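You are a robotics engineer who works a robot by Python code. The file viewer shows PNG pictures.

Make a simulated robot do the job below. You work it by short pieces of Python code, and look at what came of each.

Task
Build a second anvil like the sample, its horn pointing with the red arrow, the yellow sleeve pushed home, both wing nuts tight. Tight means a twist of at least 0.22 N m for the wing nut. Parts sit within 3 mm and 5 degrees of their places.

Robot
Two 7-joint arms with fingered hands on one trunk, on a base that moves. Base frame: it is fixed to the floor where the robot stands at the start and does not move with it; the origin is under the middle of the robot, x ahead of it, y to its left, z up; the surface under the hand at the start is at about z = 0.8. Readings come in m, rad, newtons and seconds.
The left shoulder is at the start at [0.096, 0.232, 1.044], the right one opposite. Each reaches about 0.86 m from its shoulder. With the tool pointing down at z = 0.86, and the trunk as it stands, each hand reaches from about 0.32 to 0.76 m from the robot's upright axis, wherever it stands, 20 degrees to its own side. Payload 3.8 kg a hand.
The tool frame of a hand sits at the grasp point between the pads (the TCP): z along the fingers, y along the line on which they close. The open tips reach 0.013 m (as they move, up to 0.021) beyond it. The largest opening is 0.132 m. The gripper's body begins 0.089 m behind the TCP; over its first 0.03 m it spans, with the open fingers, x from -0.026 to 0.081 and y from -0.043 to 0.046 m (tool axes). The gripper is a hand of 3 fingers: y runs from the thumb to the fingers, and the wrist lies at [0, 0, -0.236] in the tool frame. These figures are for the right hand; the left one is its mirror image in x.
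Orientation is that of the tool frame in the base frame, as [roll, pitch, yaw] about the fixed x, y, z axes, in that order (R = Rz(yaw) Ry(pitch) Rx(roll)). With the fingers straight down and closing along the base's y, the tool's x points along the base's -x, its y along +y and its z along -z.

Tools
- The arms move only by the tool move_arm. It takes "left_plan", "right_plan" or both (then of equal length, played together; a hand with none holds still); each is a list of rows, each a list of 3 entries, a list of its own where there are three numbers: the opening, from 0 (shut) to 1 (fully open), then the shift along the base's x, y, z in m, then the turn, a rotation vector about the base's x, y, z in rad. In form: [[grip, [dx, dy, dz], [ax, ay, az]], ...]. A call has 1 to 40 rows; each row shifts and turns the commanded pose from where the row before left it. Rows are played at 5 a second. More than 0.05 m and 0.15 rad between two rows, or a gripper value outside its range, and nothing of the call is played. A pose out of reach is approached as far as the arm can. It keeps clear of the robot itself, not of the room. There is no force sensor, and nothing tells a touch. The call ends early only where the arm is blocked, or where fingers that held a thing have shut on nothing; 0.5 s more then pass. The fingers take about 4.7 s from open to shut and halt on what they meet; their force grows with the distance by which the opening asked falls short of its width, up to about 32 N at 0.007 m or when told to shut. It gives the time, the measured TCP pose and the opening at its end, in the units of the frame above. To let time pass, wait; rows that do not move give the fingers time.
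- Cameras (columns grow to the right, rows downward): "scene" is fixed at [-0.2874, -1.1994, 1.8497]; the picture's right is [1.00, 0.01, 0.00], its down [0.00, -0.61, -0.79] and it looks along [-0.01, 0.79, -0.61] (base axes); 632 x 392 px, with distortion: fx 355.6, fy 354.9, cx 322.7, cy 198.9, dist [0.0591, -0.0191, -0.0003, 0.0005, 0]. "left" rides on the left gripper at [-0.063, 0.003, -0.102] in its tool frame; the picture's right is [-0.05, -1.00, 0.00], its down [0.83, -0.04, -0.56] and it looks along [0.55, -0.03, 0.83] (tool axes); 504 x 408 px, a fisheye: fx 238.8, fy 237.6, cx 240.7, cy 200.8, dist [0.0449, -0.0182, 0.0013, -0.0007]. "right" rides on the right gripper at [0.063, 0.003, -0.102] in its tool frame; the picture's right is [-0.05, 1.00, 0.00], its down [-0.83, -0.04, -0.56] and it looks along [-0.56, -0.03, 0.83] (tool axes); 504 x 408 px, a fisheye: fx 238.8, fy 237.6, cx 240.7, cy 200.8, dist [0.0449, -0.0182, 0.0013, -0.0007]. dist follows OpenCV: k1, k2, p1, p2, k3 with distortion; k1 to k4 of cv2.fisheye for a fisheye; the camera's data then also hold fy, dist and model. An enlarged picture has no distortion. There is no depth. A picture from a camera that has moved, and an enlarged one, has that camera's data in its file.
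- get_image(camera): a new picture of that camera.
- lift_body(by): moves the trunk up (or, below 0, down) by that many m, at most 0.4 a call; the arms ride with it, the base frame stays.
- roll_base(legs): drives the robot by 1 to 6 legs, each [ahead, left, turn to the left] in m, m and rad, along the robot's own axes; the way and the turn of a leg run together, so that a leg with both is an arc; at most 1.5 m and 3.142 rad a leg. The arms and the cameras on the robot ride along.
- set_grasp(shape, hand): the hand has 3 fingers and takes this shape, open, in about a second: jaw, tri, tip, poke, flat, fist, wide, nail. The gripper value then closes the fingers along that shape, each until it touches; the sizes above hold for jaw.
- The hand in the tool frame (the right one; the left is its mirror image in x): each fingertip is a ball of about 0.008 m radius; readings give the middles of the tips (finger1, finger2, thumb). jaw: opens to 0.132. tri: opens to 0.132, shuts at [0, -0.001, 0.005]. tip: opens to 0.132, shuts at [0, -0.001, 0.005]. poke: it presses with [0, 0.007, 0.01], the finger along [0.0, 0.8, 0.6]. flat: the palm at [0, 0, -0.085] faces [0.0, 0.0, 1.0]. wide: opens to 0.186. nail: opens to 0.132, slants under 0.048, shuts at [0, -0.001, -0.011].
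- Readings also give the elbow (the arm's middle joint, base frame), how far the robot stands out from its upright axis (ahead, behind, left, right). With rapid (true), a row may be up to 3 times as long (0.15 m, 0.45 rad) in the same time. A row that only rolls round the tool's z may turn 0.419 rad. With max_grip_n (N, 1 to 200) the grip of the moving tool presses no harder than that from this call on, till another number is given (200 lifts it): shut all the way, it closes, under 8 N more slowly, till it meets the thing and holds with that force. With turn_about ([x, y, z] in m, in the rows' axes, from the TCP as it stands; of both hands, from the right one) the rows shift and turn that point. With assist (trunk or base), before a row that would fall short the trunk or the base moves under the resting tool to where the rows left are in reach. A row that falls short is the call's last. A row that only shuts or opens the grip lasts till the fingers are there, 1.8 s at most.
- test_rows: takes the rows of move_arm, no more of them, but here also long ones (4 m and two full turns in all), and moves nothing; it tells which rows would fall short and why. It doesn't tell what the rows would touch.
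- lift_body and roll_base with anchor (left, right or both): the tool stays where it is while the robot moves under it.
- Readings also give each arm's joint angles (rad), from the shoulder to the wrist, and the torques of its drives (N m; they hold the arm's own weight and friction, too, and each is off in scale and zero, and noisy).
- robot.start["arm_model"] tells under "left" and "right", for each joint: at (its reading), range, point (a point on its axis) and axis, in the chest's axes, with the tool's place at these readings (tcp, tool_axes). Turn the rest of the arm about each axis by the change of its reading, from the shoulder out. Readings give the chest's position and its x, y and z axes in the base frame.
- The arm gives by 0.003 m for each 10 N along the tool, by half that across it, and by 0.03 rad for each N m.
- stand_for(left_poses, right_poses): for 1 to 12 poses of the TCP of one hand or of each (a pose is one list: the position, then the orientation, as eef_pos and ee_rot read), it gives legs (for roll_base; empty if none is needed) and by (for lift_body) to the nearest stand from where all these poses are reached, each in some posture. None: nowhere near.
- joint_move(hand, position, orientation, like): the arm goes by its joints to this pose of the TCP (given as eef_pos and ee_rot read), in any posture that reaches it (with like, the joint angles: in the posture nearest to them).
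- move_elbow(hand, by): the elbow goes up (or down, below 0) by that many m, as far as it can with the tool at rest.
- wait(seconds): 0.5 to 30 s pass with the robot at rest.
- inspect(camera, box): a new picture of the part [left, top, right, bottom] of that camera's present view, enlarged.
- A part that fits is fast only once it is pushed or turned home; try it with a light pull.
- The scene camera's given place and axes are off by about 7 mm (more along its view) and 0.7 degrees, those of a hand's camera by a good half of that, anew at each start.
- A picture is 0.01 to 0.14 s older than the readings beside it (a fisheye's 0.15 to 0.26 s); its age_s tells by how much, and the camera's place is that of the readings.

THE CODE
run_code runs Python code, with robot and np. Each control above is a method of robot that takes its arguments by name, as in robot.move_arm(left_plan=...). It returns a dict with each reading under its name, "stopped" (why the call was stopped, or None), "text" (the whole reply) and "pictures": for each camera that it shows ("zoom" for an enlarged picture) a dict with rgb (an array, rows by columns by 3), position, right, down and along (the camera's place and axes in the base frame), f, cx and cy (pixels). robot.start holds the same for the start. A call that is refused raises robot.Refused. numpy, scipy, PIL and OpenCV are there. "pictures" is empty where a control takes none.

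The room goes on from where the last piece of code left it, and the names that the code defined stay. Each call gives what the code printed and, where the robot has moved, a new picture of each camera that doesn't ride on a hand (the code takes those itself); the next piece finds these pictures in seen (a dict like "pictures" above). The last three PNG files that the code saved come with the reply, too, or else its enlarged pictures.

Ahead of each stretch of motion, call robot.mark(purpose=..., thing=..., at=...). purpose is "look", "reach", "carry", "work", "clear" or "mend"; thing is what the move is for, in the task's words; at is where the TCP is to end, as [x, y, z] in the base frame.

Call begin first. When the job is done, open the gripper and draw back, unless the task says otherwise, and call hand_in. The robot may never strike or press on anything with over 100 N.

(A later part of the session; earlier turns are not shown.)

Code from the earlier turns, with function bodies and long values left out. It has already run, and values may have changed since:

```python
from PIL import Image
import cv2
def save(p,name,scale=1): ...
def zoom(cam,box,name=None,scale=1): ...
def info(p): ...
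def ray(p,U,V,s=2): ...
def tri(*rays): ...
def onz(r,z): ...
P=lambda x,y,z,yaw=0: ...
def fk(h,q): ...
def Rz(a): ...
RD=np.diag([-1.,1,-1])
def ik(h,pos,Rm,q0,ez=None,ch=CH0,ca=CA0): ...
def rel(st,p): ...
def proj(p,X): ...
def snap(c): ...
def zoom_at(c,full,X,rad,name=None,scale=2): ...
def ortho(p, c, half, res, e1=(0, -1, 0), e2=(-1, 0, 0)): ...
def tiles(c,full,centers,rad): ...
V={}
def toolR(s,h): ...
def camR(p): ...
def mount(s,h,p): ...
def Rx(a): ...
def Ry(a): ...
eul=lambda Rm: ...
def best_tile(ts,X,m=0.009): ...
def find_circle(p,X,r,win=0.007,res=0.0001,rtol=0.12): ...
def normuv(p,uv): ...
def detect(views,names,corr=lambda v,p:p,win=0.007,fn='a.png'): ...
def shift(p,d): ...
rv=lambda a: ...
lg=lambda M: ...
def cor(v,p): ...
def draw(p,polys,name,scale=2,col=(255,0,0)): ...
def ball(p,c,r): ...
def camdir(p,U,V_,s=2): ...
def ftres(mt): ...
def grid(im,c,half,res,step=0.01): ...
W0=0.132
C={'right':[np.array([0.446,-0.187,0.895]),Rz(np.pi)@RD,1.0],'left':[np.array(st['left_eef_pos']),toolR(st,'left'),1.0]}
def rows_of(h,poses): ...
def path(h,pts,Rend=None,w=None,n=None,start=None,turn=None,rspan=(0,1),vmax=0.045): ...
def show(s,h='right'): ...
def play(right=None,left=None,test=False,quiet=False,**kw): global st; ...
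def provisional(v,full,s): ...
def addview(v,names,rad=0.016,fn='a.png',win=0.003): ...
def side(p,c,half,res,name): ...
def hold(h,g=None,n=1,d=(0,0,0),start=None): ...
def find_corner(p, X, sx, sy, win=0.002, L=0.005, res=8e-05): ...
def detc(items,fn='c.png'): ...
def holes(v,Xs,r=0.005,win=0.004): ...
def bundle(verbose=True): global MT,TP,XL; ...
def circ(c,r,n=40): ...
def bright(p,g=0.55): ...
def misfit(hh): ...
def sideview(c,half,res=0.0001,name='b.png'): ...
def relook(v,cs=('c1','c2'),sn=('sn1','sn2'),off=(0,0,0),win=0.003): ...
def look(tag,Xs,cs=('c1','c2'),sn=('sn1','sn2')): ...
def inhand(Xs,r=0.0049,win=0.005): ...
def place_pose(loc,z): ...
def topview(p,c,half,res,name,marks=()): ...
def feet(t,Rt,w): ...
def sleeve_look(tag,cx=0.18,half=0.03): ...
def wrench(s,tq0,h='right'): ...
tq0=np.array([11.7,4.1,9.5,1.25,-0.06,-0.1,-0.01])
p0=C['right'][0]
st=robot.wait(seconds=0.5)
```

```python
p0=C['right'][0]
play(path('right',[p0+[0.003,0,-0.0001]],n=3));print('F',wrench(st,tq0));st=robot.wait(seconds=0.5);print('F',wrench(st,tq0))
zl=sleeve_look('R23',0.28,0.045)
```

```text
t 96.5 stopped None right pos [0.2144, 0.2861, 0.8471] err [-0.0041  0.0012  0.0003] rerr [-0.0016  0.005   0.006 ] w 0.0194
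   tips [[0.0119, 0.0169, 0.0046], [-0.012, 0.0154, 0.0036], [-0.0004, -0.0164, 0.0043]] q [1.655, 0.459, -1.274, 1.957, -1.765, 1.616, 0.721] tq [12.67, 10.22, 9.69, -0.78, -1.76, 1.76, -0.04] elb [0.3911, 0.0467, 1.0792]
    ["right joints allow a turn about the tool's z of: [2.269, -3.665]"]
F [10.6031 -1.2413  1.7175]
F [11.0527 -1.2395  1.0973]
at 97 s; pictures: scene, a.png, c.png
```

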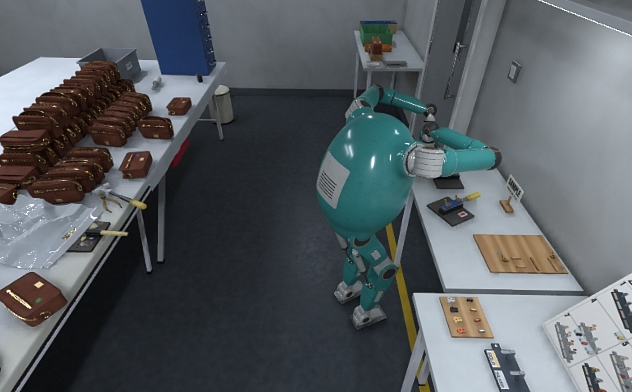

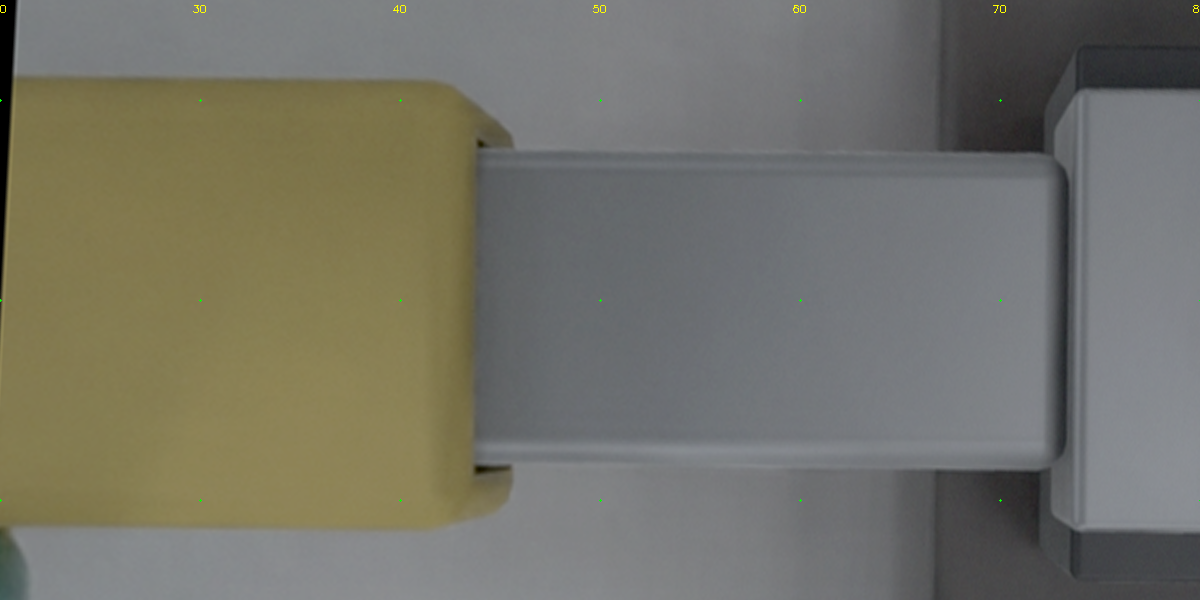

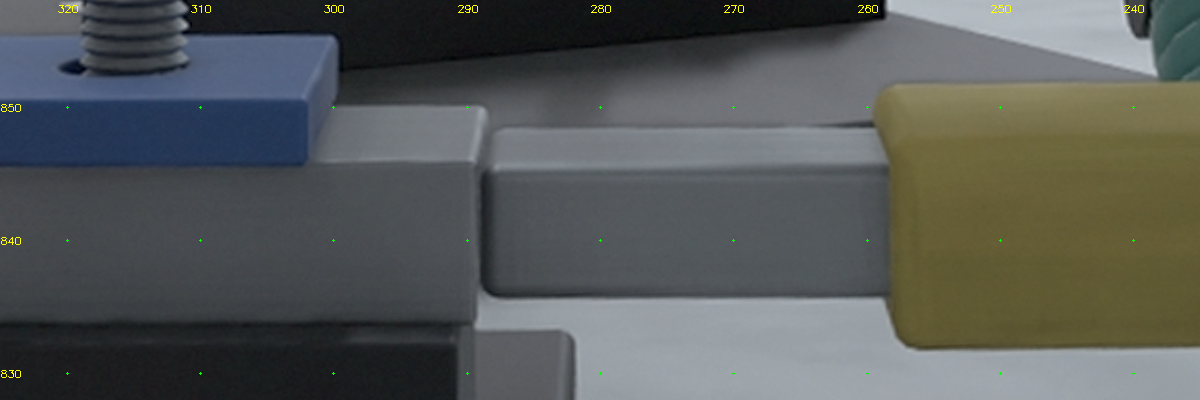

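```python
p0=C['right'][0]
play(path('right',[p0+[-0.0058,0,0]],n=4));print('F',wrench(st,tq0));st=robot.wait(seconds=0.5);print('F',wrench(st,tq0))
zl=sleeve_look('R24',0.28,0.045)
```

```text
t 98.2 stopped None right pos [0.2126, 0.285, 0.8474] err [-0.0001  0.0001  0.0006] rerr [-0.0006 -0.     -0.001 ] w 0.0194
   tips [[0.0119, 0.0169, 0.0046], [-0.012, 0.0154, 0.0036], [-0.0004, -0.0164, 0.0043]] q [1.656, 0.452, -1.276, 1.962, -1.768, 1.621, 0.735] tq [11.73, 3.13, 9.52, 1.55, 0.02, -0.13, 0.05] elb [0.3937, 0.0471, 1.0756]
    ["right joints allow a turn about the tool's z of: [2.269, -3.665]"]
F [-0.5448 -0.1336  0.3237]
F [-0.342  -0.2728  0.5396]
at 99 s; pictures: scene, a.png, c.png
```

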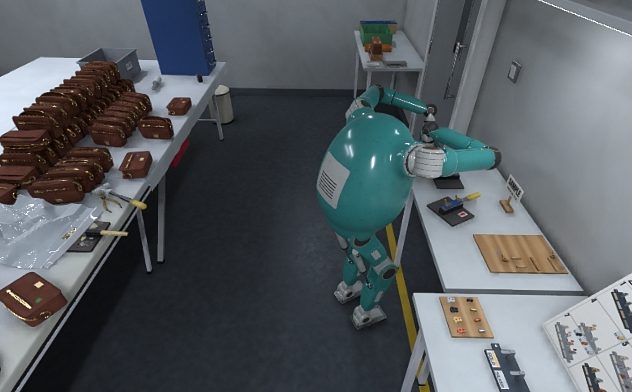

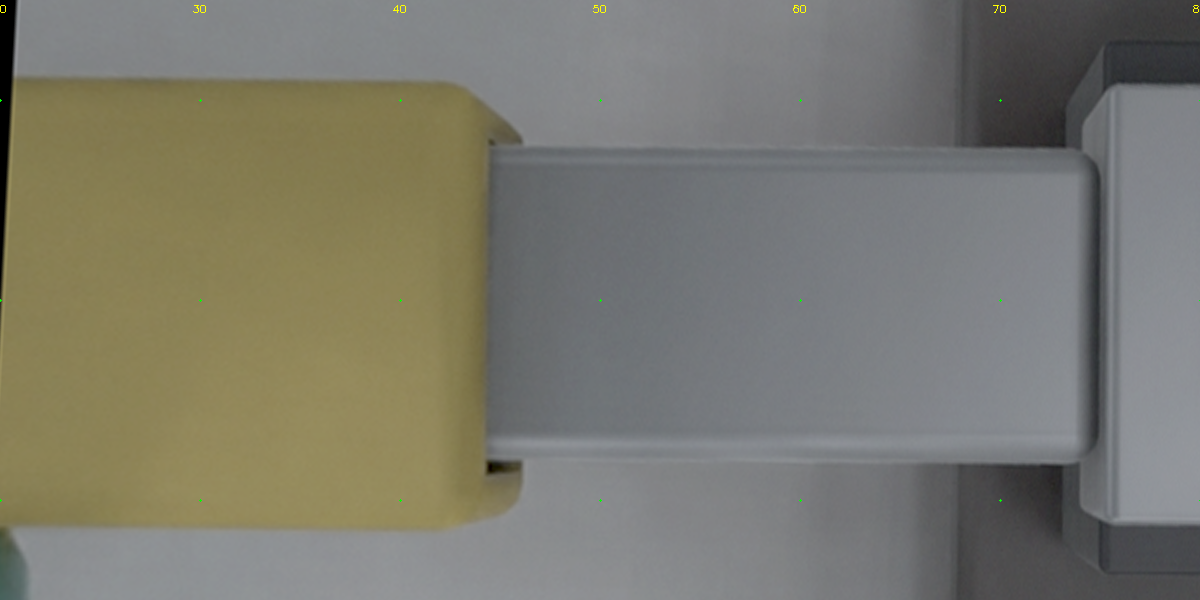

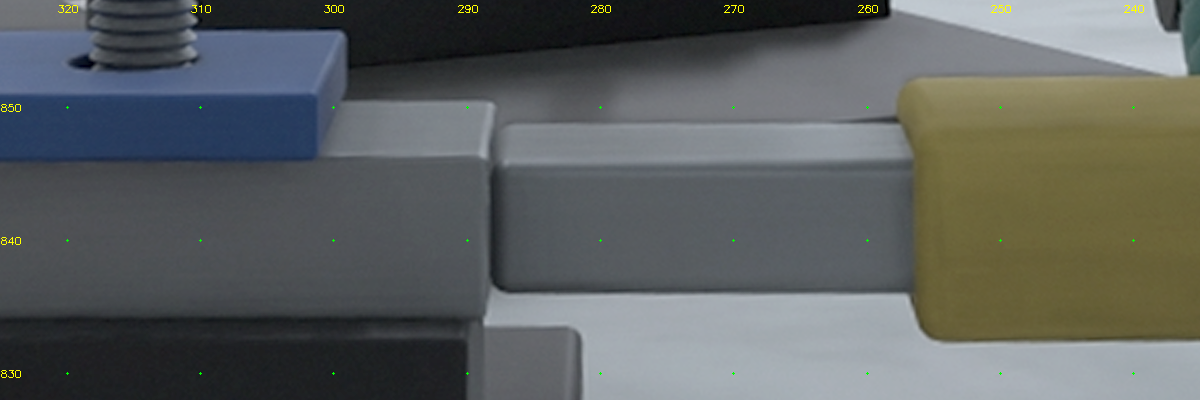

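```python
p0=C['right'][0]
play(path('right',[(0.2145,p0[1],p0[2]),(0.2215,p0[1]+0.0002,p0[2]-0.0001)],n=6),max_grip_n=32);print('F',wrench(st,tq0));st=robot.wait(seconds=0.5);print('F',wrench(st,tq0))
zl=sleeve_look('R25',0.28,0.045)
```

```text
t 100.2 stopped None right pos [0.215, 0.285, 0.8498] err [-0.0065 -0.0001  0.0031] rerr [0.0013 0.011  0.007 ] w 0.0193
   tips [[0.0119, 0.0169, 0.0046], [-0.0119, 0.0163, 0.0042], [-0.0005, -0.0163, 0.0027]] q [1.655, 0.463, -1.272, 1.955, -1.759, 1.614, 0.712] tq [14.29, 13.63, 10.04, -1.78, -3.05, 2.97, -0.07] elb [0.3969, 0.0444, 1.0737]
    ["right joints allow a turn about the tool's z of: [2.443, -3.665]"]
F [17.8175 -1.7086  4.4956]
F [17.9609 -1.7354  3.8869]
at 101 s; pictures: scene, a.png, c.png
```

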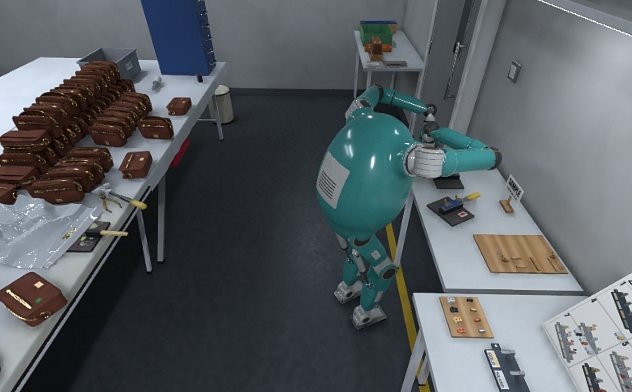

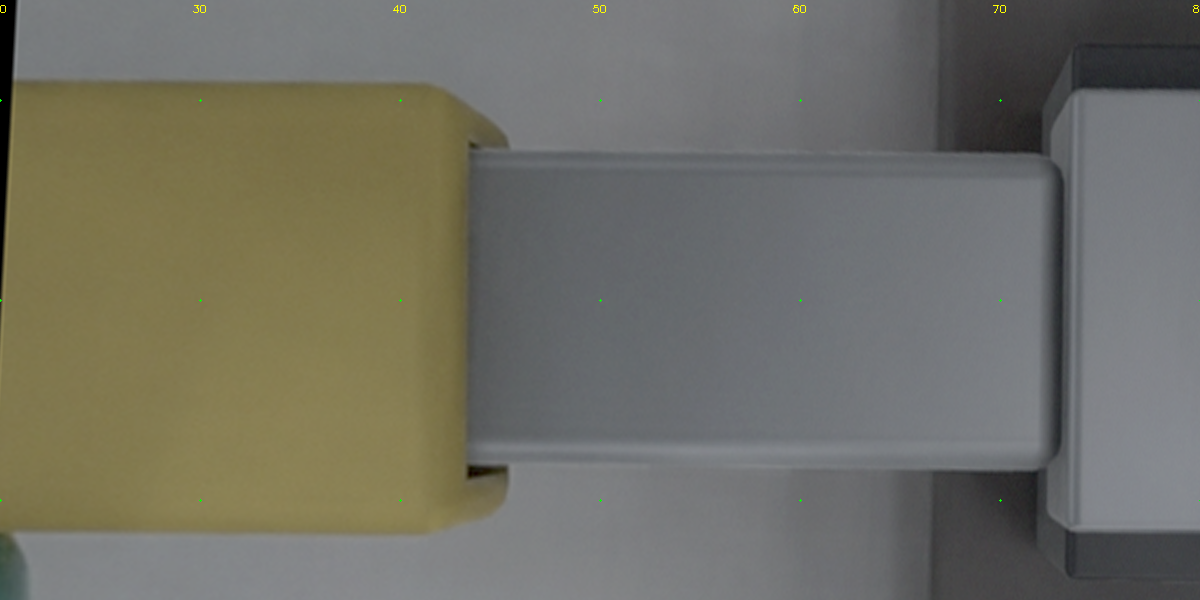

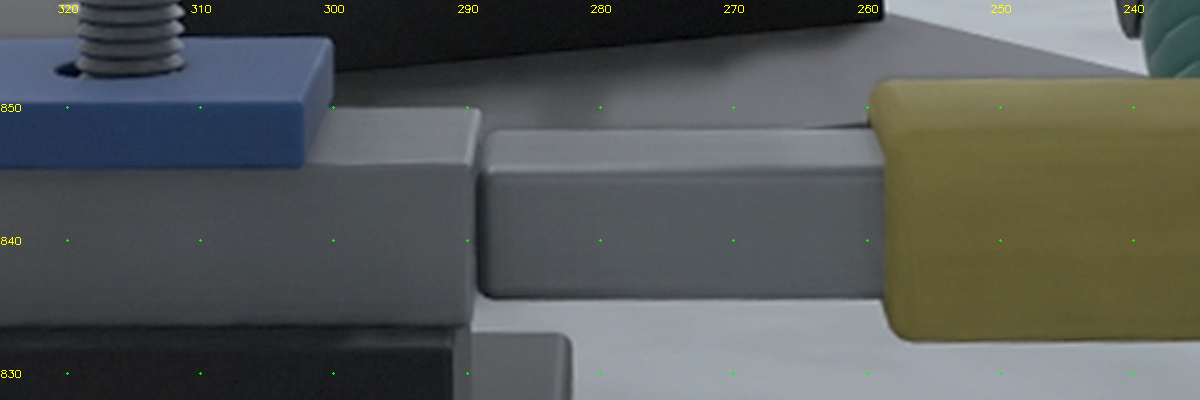

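```python
p0=C['right'][0]
play(path('right',[(0.2132,p0[1]-0.0002,p0[2])],n=4));print('F',wrench(st,tq0));st=robot.wait(seconds=0.5);print('F',wrench(st,tq0))
zl=sleeve_look('R26',0.28,0.045)
```

```text
t 101.7 stopped None right pos [0.2137, 0.2852, 0.8475] err [0.0005 0.0003 0.0008] rerr [-0.0006  0.002   0.    ] w 0.0193
   tips [[0.0119, 0.0169, 0.0046], [-0.0119, 0.0163, 0.0042], [-0.0005, -0.0163, 0.0027]] q [1.655, 0.454, -1.276, 1.96, -1.768, 1.62, 0.731] tq [12.41, 3.76, 8.98, 1.29, -0.28, 0.24, 0.05] elb [0.3937, 0.0462, 1.0752]
    ["right joints allow a turn about the tool's z of: [2.269, -3.665]"]
F [ 1.3445 -0.4882  0.2863]
F [ 0.146  -0.1613 -0.0215]
at 102 s; pictures: scene, a.png, c.png
```

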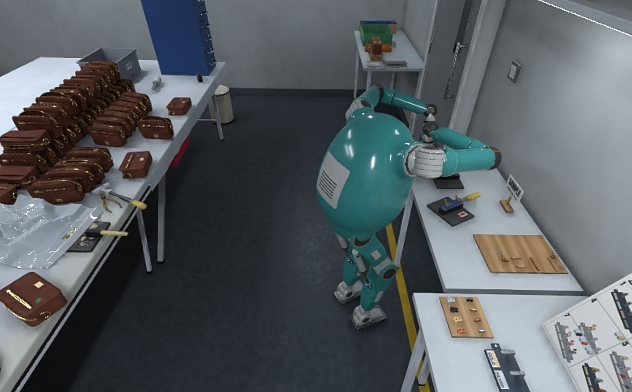

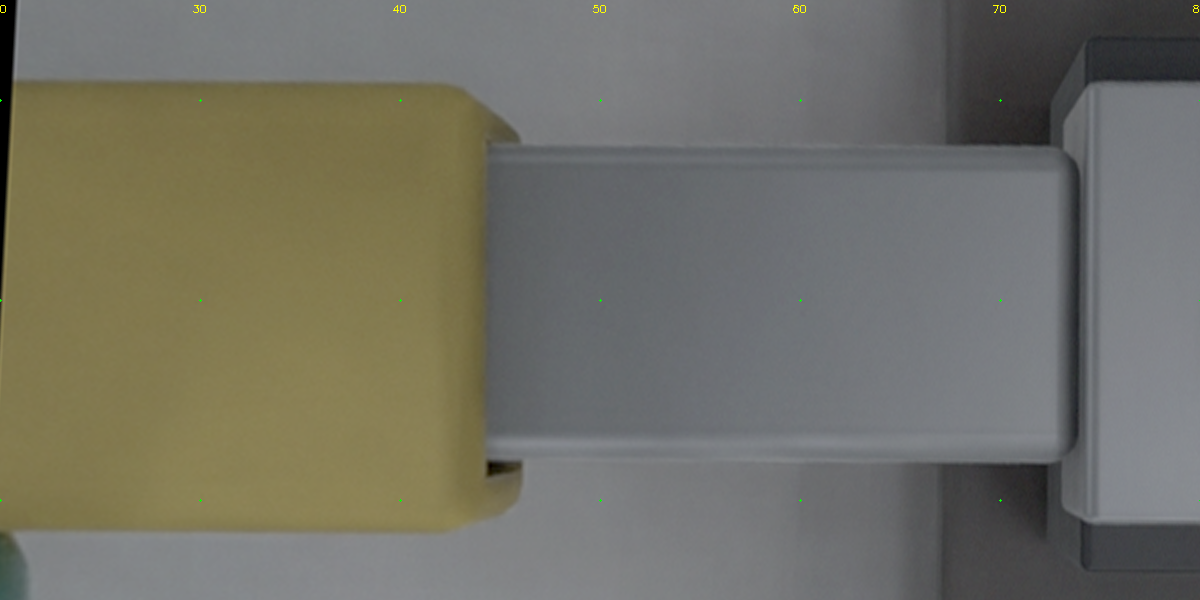

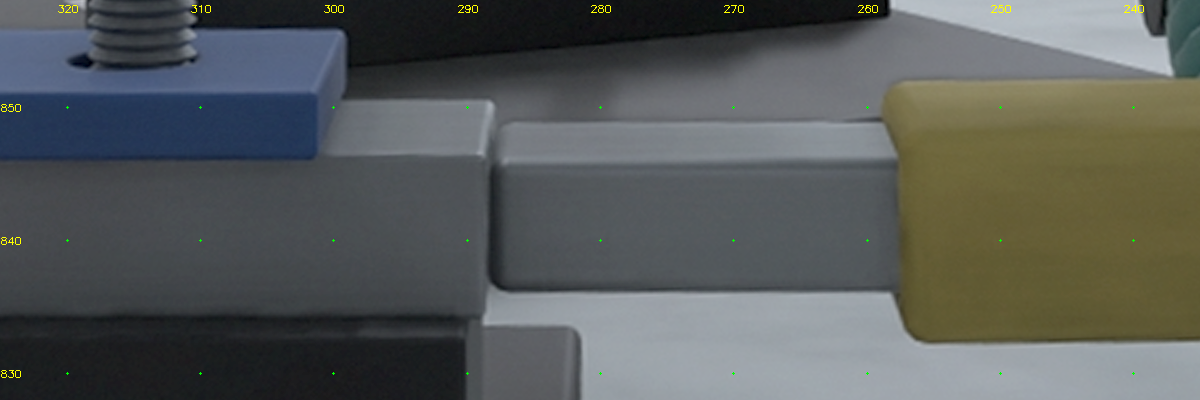

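```python
ims=[]
for vv,k in (('R3','n1'),('R2','n1'),('R0','n1'),('R15','n2'),('R11','n2'),('R0','n2')):
    X=XL[k]*[1,1,0]+[0,0,0.8305]
    t=best_tile([cor(vv,t) for t in V[vv][1]],X,0.021) or cor(vv,V[vv][0])
    ims.append(grid(ortho(t,X,0.024,0.00012),X,0.024,0.00012))
Image.fromarray(np.vstack([np.hstack(ims[:3]),np.hstack(ims[3:])])).save('a.png')
e=XL['sn2']-XL['sn1'];e[2]=0;e/=np.linalg.norm(e)
full=snap('left');z=cor('L5',zoom_at('left',cor('L5',full),XL['sn1'],0.03))
im=ortho(bright(z),XL['sn1'],(0.025,0.016),0.00005,e1=(e[1],-e[0],0),e2=(0,0,-1))
for i in range(0,1000,100):
    for j in range(20,640,100): cv2.circle(im,(i,j),2,(0,255,0),-1)
Image.fromarray(im).save('b.png')
```

```text
at 102 s; pictures: a.png, b.png
```

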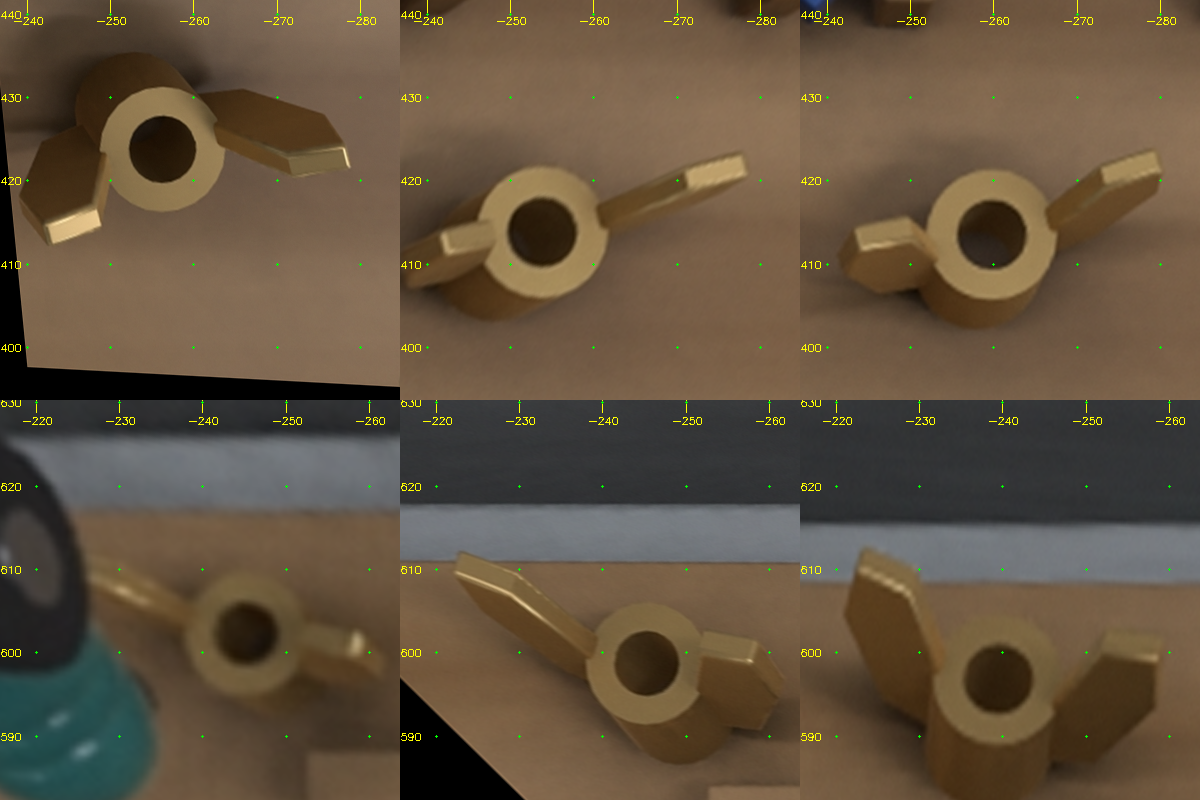

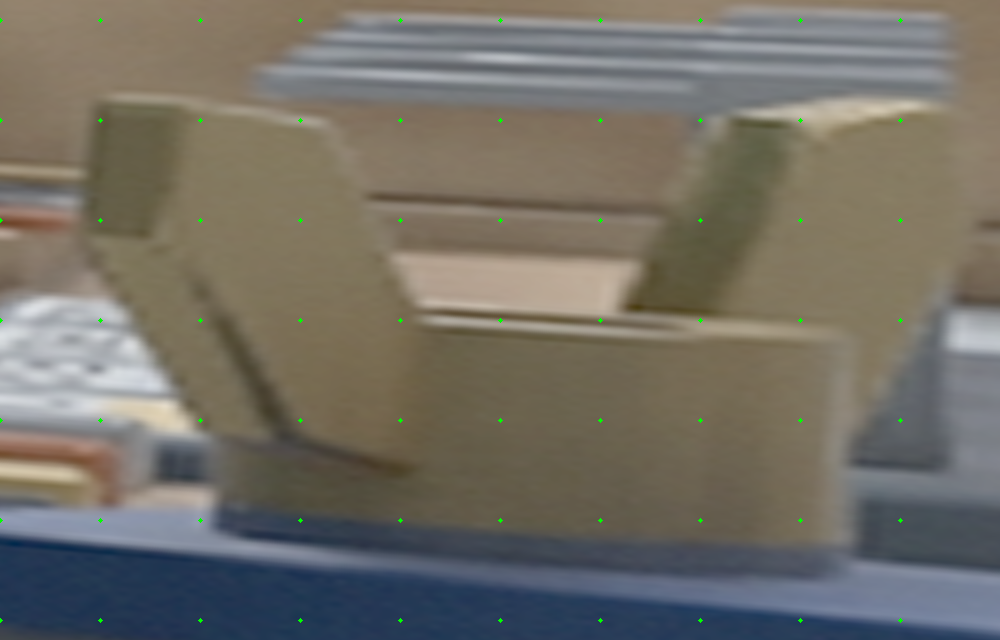

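```python
ims=[]
for k in ('sn2','sn1','n2','n1'):
    z=cor('L5',zoom_at('left',cor('L5',full),XL[k],0.03))
    im=ortho(bright(z,0.7),XL[k]-[0,0,0.004],(0.018,0.018),0.00008,e1=(-1,0,0),e2=(0,0,-1));ims.append(im)
Image.fromarray(np.vstack([np.hstack(ims[:2]),np.hstack(ims[2:])])).save('a.png')
z=zoom('scene',[440,192,470,212],'b.png',2)
print({k:XL[k] for k in ('sn1','sn2','n1','w1','w2','c1','s1')})
z=cor('L5',zoom_at('left',cor('L5',full),(0.3,0.03,0.845),0.06));side(z,(0.3,0.03,0.845),(0.07,0.04),0.00012,'c.png')
```

```text
{'sn1': array([0.2671, 0.0169, 0.8656]), 'sn2': array([0.3245, 0.0493, 0.8656]), 'n1': array([ 0.4176, -0.2608,  0.8187]), 'w1': array([ 0.4122, -0.2177,  0.8103]), 'w2': array([ 0.6133, -0.2928,  0.8103]), 'c1': array([0.341 , 0.346 , 0.8148]), 's1': array([0.3139, 0.285 , 0.8626])}
at 102 s; pictures: a.png, b.png, c.png
```

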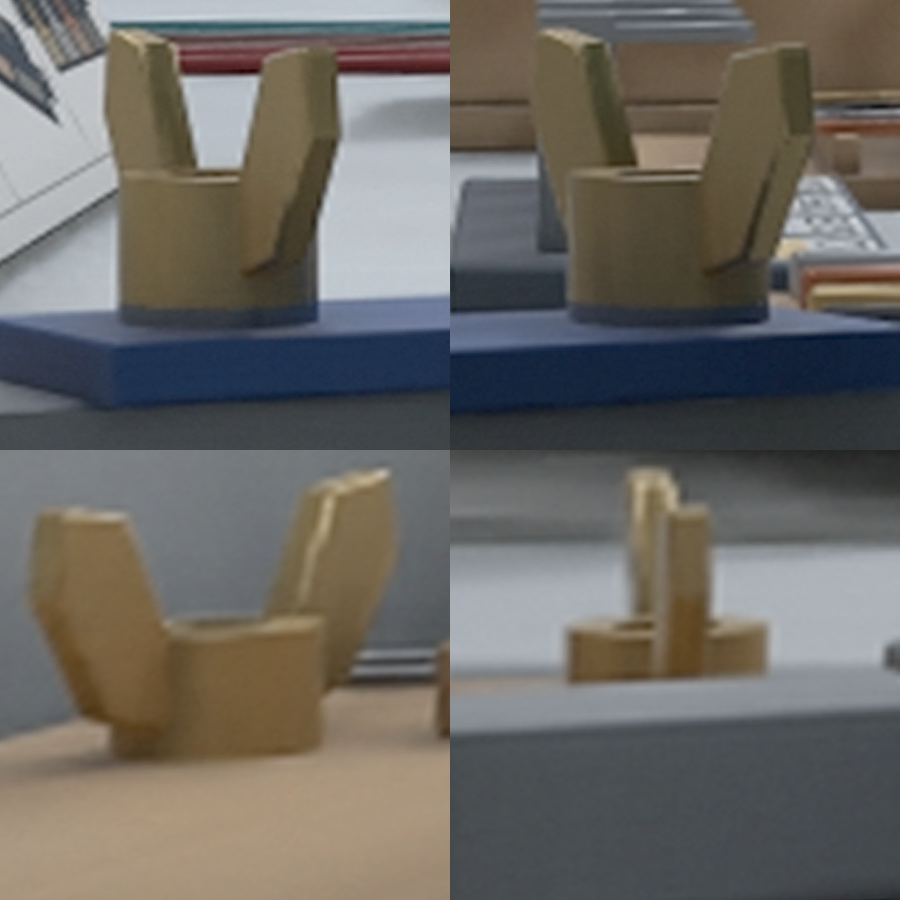

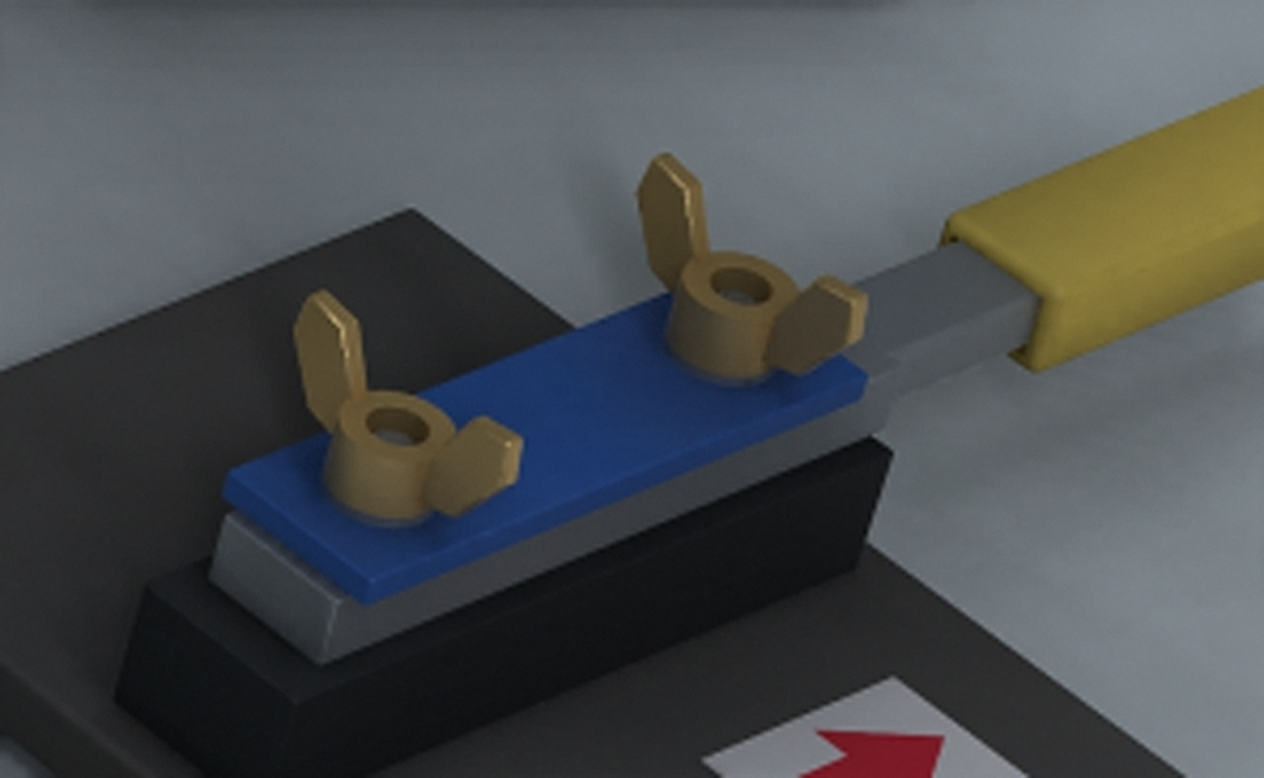

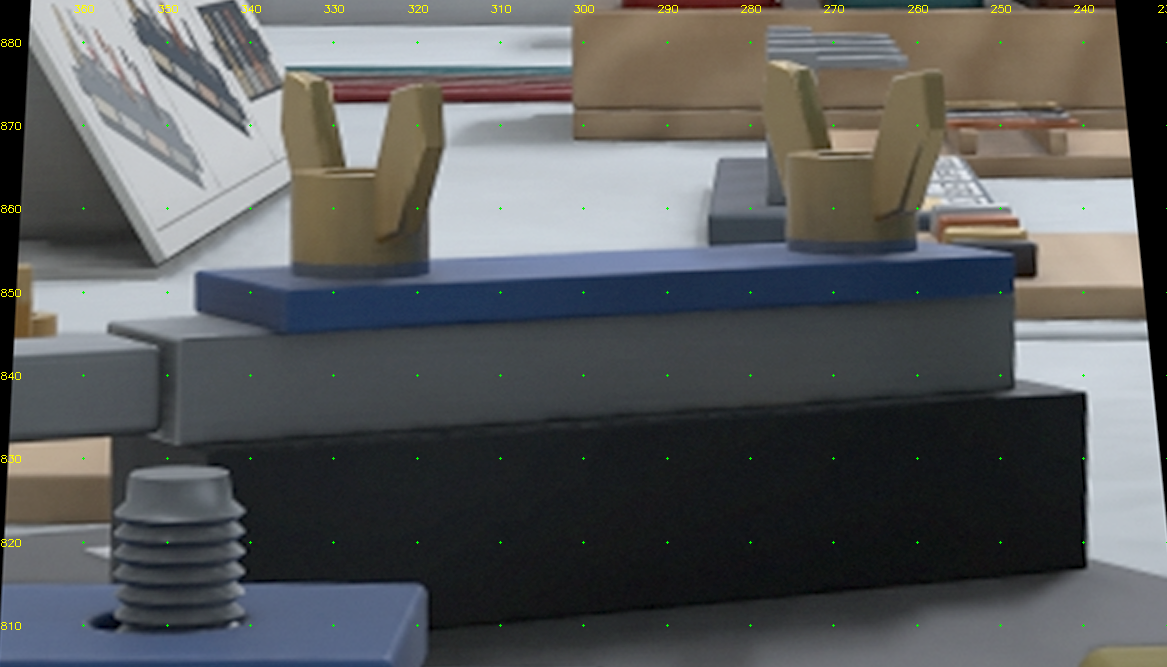

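```python
p0=C['right'][0]
robot.mark(purpose='clear',thing='yellow sleeve',at=[0.2132,0.285,0.89])
play(hold('right',0.036/W0,1),quiet=True)
robot.mark(purpose='reach',thing='washer for the first wing nut',at=[0.4122,-0.2177,0.807])
st=robot.set_grasp(shape='nail',hand='right');C['right'][2]=1.0;show(st)
zl=sideview((0.25,0.286,0.845),(0.08,0.02),0.00013,'c.png')
Rw=Rz(np.pi/2)@RD;tw=np.array([XL['w1'][0],XL['w1'][1],0.835])
pr=path('right',[(p0[0]+0.003,p0[1],0.875),(0.25,0.255,0.905),(0.37,0.08,0.918),(0.41,-0.15,0.89),tw],Rw,n=24,rspan=(0.1,0.95))
pr=[(a,b,max(0.027/W0,1-(i+1)/20*(1-0.027/W0))) for i,(a,b,c) in enumerate(pr)]
if play(pr,test=True):
    play(pr)
    st=robot.wait(seconds=0.7);show(st)
    addview('R27',['n1','w1'],rad=0.02)
    save(V['R27'][0],'b.png',2)
```

```text
t 104.3 stopped None right pos [0.2136, 0.2853, 0.8476] err [0.0004 0.0004 0.0009] rerr [-0.0006  0.002   0.002 ] w 0.1317
   tips [[0.0121, 0.072, 0.0064], [-0.0124, 0.0723, 0.0065], [0.0005, -0.075, 0.0045]] q [1.656, 0.454, -1.276, 1.96, -1.768, 1.62, 0.731] tq [11.99, 3.92, 9.26, 1.36, -0.02, -0.04, 0.0] elb [0.3937, 0.0462, 1.0752]
every row is in reach
right fingertips at the last pose, as now bent (base frame): [[0.34, -0.23, 0.83], [0.34, -0.206, 0.83], [0.487, -0.218, 0.831]]
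t 109.5 stopped None right pos [0.4104, -0.2171, 0.836] err [-0.0018  0.0006  0.001 ] rerr [0.004  0.0006 0.0058] w 0.0256
   tips [[0.0118, 0.0213, -0.011], [-0.012, 0.0211, -0.0114], [-0.0005, -0.0236, -0.012]] q [0.979, 2.15, -1.297, 2.19, -1.421, 0.824, 0.787] tq [3.03, 15.06, 6.73, -0.33, -0.12, -0.05, 0.06] elb [0.2337, -0.3588, 1.2709]
    ["right joints allow a turn about the tool's z of: [2.094, -3.665]"]
t 110.2 stopped None right pos [0.4104, -0.2169, 0.8364] err [-0.0018  0.0008  0.0014] rerr [0.002  0.0006 0.0058] w 0.0258
   tips [[0.012, 0.0221, -0.0109], [-0.012, 0.0211, -0.0114], [-0.0005, -0.0236, -0.012]] q [0.979, 2.15, -1.297, 2.192, -1.422, 0.824, 0.789] tq [3.13, 15.4, 6.55, -0.52, -0.03, -0.02, 0.0] elb [0.2337, -0.3588, 1.2709]
R27 n1 [ 0.4171 -0.2606  0.8187] 0.00431
R27 w1 [ 0.4117 -0.2176  0.8103] 0.00798
at 110 s; pictures: scene, c.png, a.png, b.png
```

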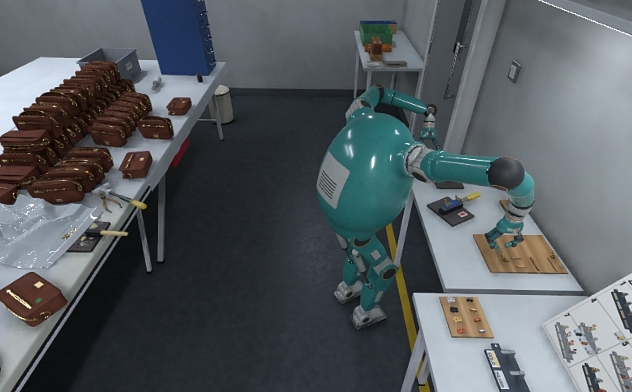

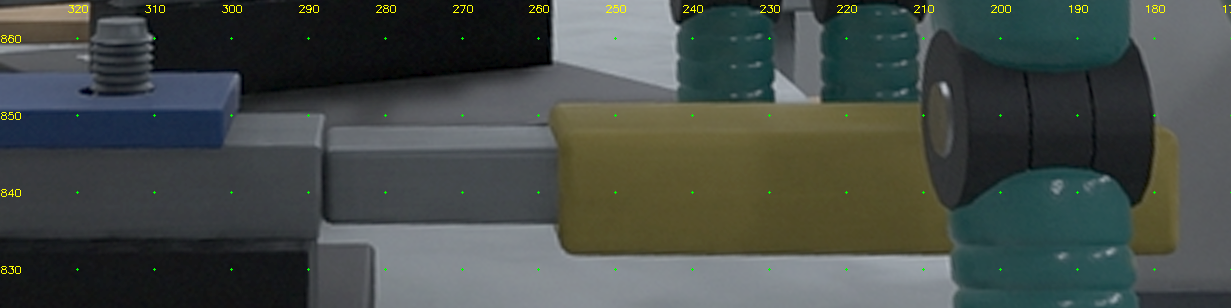

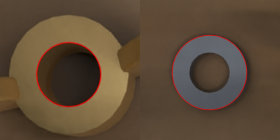

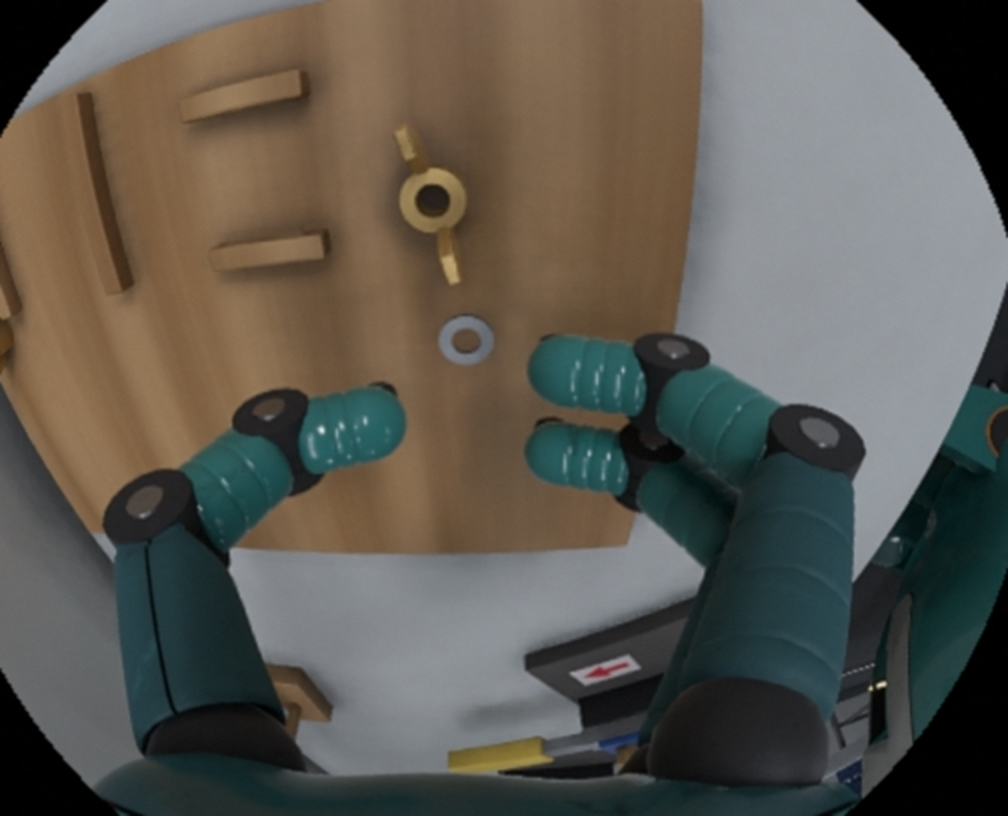

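```python
bundle(['R27','w1']);print('true-cmd',TP['R27'][0]-C['right'][0],lg(TP['R27'][1]@C['right'][1].T))
zn=zoom('right',[170,150,300,250]);save(bright(zn,0.7),'a.png',2)
zsn=zoom('scene',[484,236,514,258]);save(bright(zsn,0.7),'b.png',2)
zl=sideview((0.411,-0.217,0.85),(0.06,0.025),0.0001,'c.png')
```

```text
cost 64.9 mountR [ 0.0004  0.0029  0.0028 -0.0024 -0.0035 -0.0012] mountL [-0.0002 -0.0004  0.0054  0.0009 -0.0005 -0.0002] odo [-0.0008  0.0009  0.0006]
R27 [ 0.0004 -0.0003  0.0002 -0.0008 -0.0011  0.0007] [ 0.4108 -0.2172  0.8366]
w1 [ 0.4121 -0.2178  0.8102]
outliers []
true-cmd [-0.0014  0.0005  0.0016] [ 0.0012 -0.0005  0.0065]
at 110 s; pictures: a.png, b.png, c.png
```

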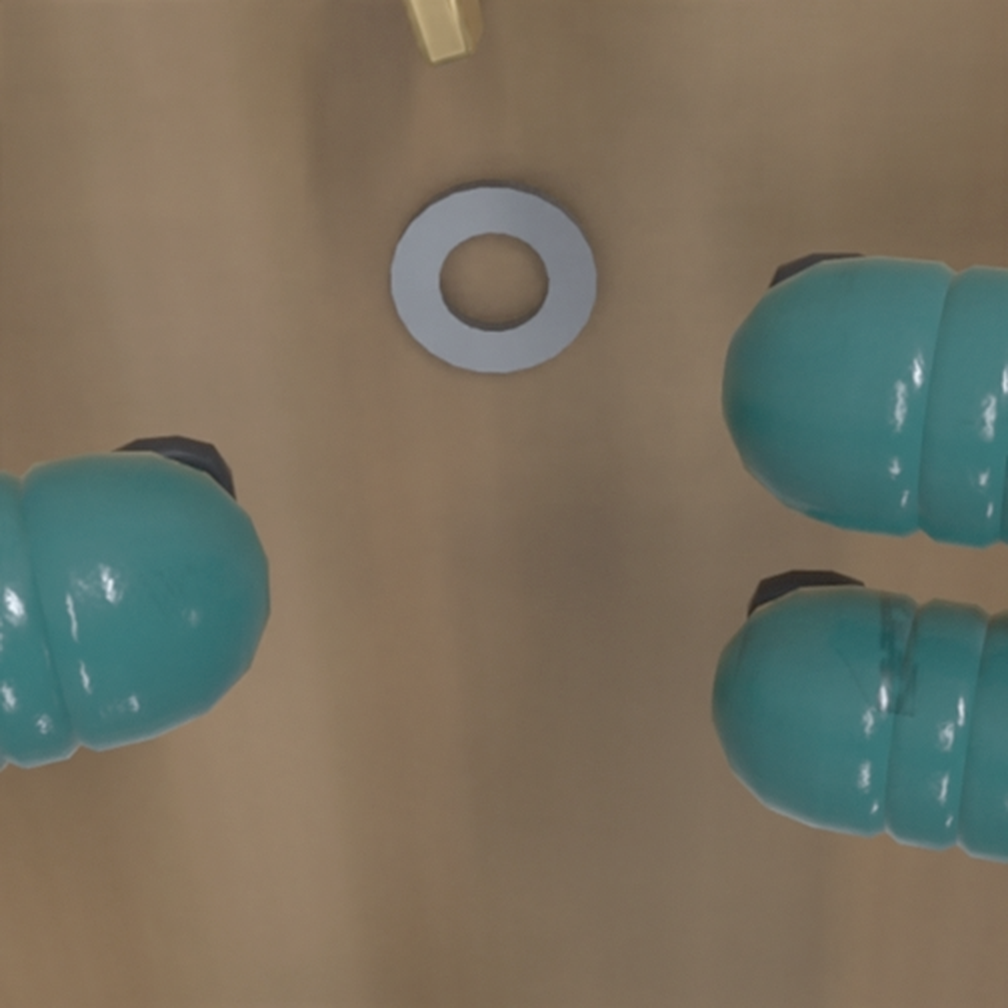

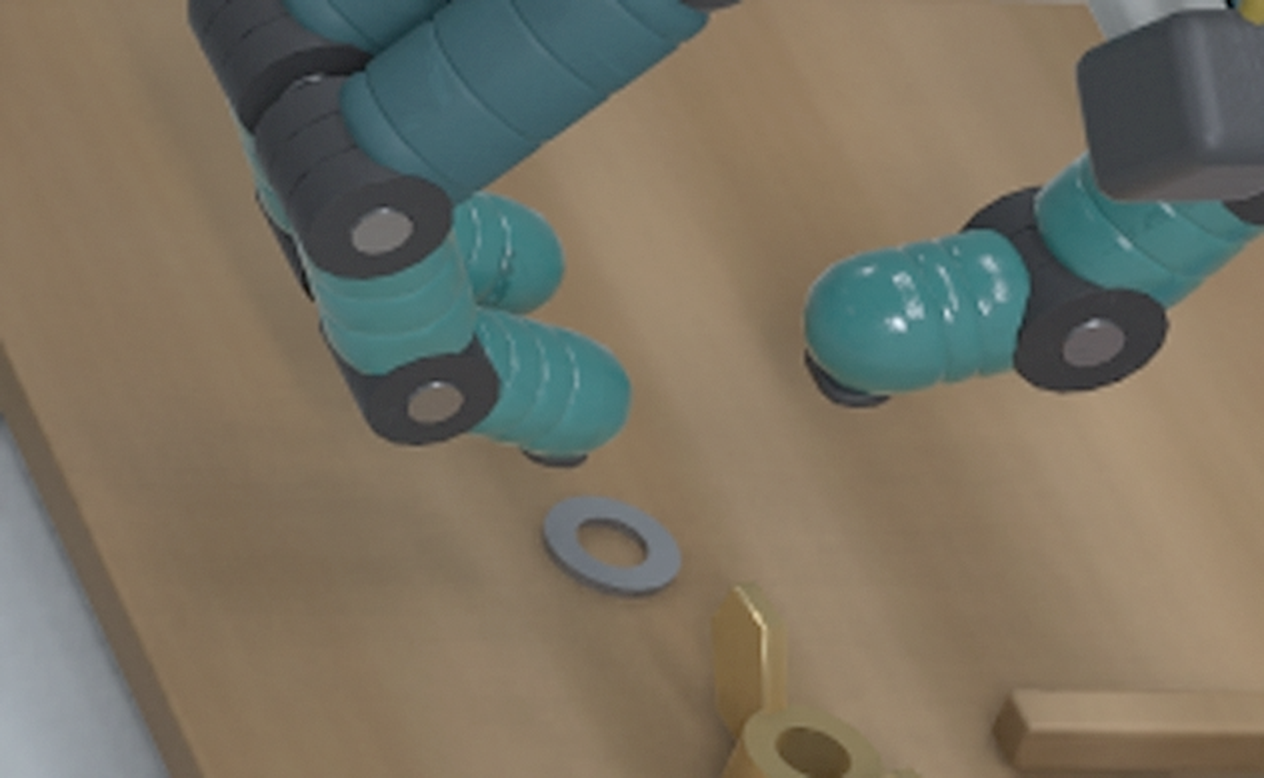

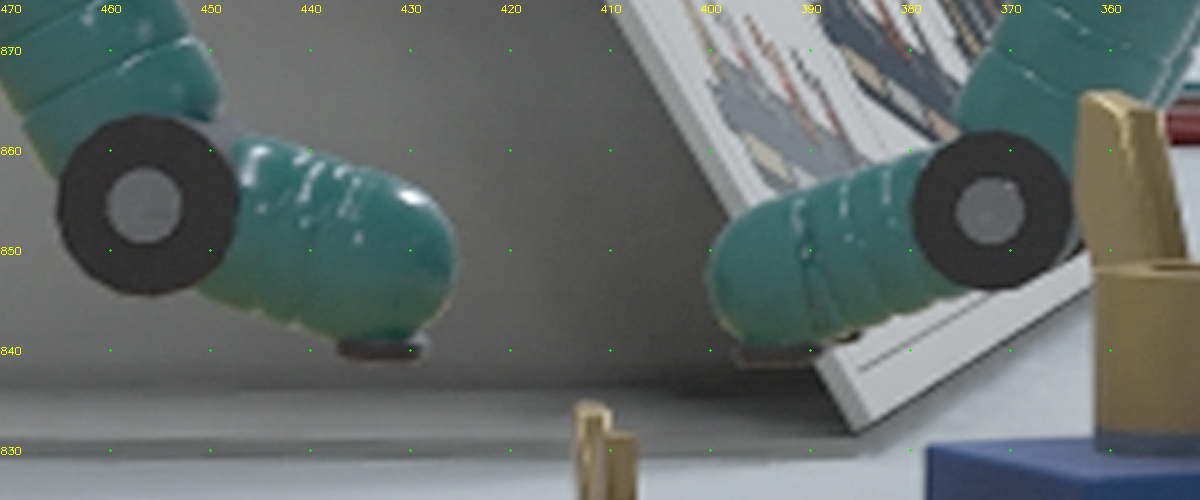

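```python
tq0=np.array(st['right_joint torques'])
play(path('right',[(0.4146,-0.2183,0.815),(0.4146,-0.2183,0.8042)],n=7));st=robot.wait(seconds=0.5);print('F',wrench(st,tq0))
addview('R28',['n1','w1'],rad=0.02)
bundle(['R28','w1']);print('true-cmd',TP['R28'][0]-C['right'][0],lg(TP['R28'][1]@C['right'][1].T))
zn=zoom('right',[185,160,285,250]);save(bright(zn,0.7),'b.png',2)
zsn=zoom('scene',[484,238,514,260]);save(bright(zsn,0.7),'c.png',2)
```

```text
t 111.9 stopped None right pos [0.4156, -0.2183, 0.8062] err [0.001 0.    0.002] rerr [ 0.003  -0.0006 -0.0022] w 0.0258
   tips [[0.012, 0.0221, -0.0109], [-0.012, 0.0211, -0.0114], [-0.0005, -0.0236, -0.012]] q [0.935, 2.073, -1.318, 2.154, -1.499, 0.773, 0.845] tq [3.2, 15.84, 6.3, -0.22, -0.11, -0.07, 0.07] elb [0.2527, -0.3565, 1.2527]
    ["right joints allow a turn about the tool's z of: [2.094, -3.84]"]
F [-0.1952  0.1101  1.3463]
R28 n1 [ 0.4188 -0.2612  0.8187] 0.00433
R28 w1 [ 0.4134 -0.2179  0.8102] 0.00803
cost 67.6 mountR [ 0.0004  0.0029  0.0028 -0.0024 -0.0035 -0.0014] mountL [-0.0002 -0.0004  0.0054  0.0009 -0.0005 -0.0003] odo [-0.0007  0.0008  0.0006]
R28 [-0.0015  0.0002 -0.0006 -0.0005  0.0003  0.0004] [ 0.414  -0.218   0.8057]
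w1 [ 0.4122 -0.2178  0.8103]
outliers []
true-cmd [-0.0006  0.0003  0.0015] [ 0.0025 -0.0003 -0.0018]
at 112 s; pictures: scene, a.png, b.png, c.png
```

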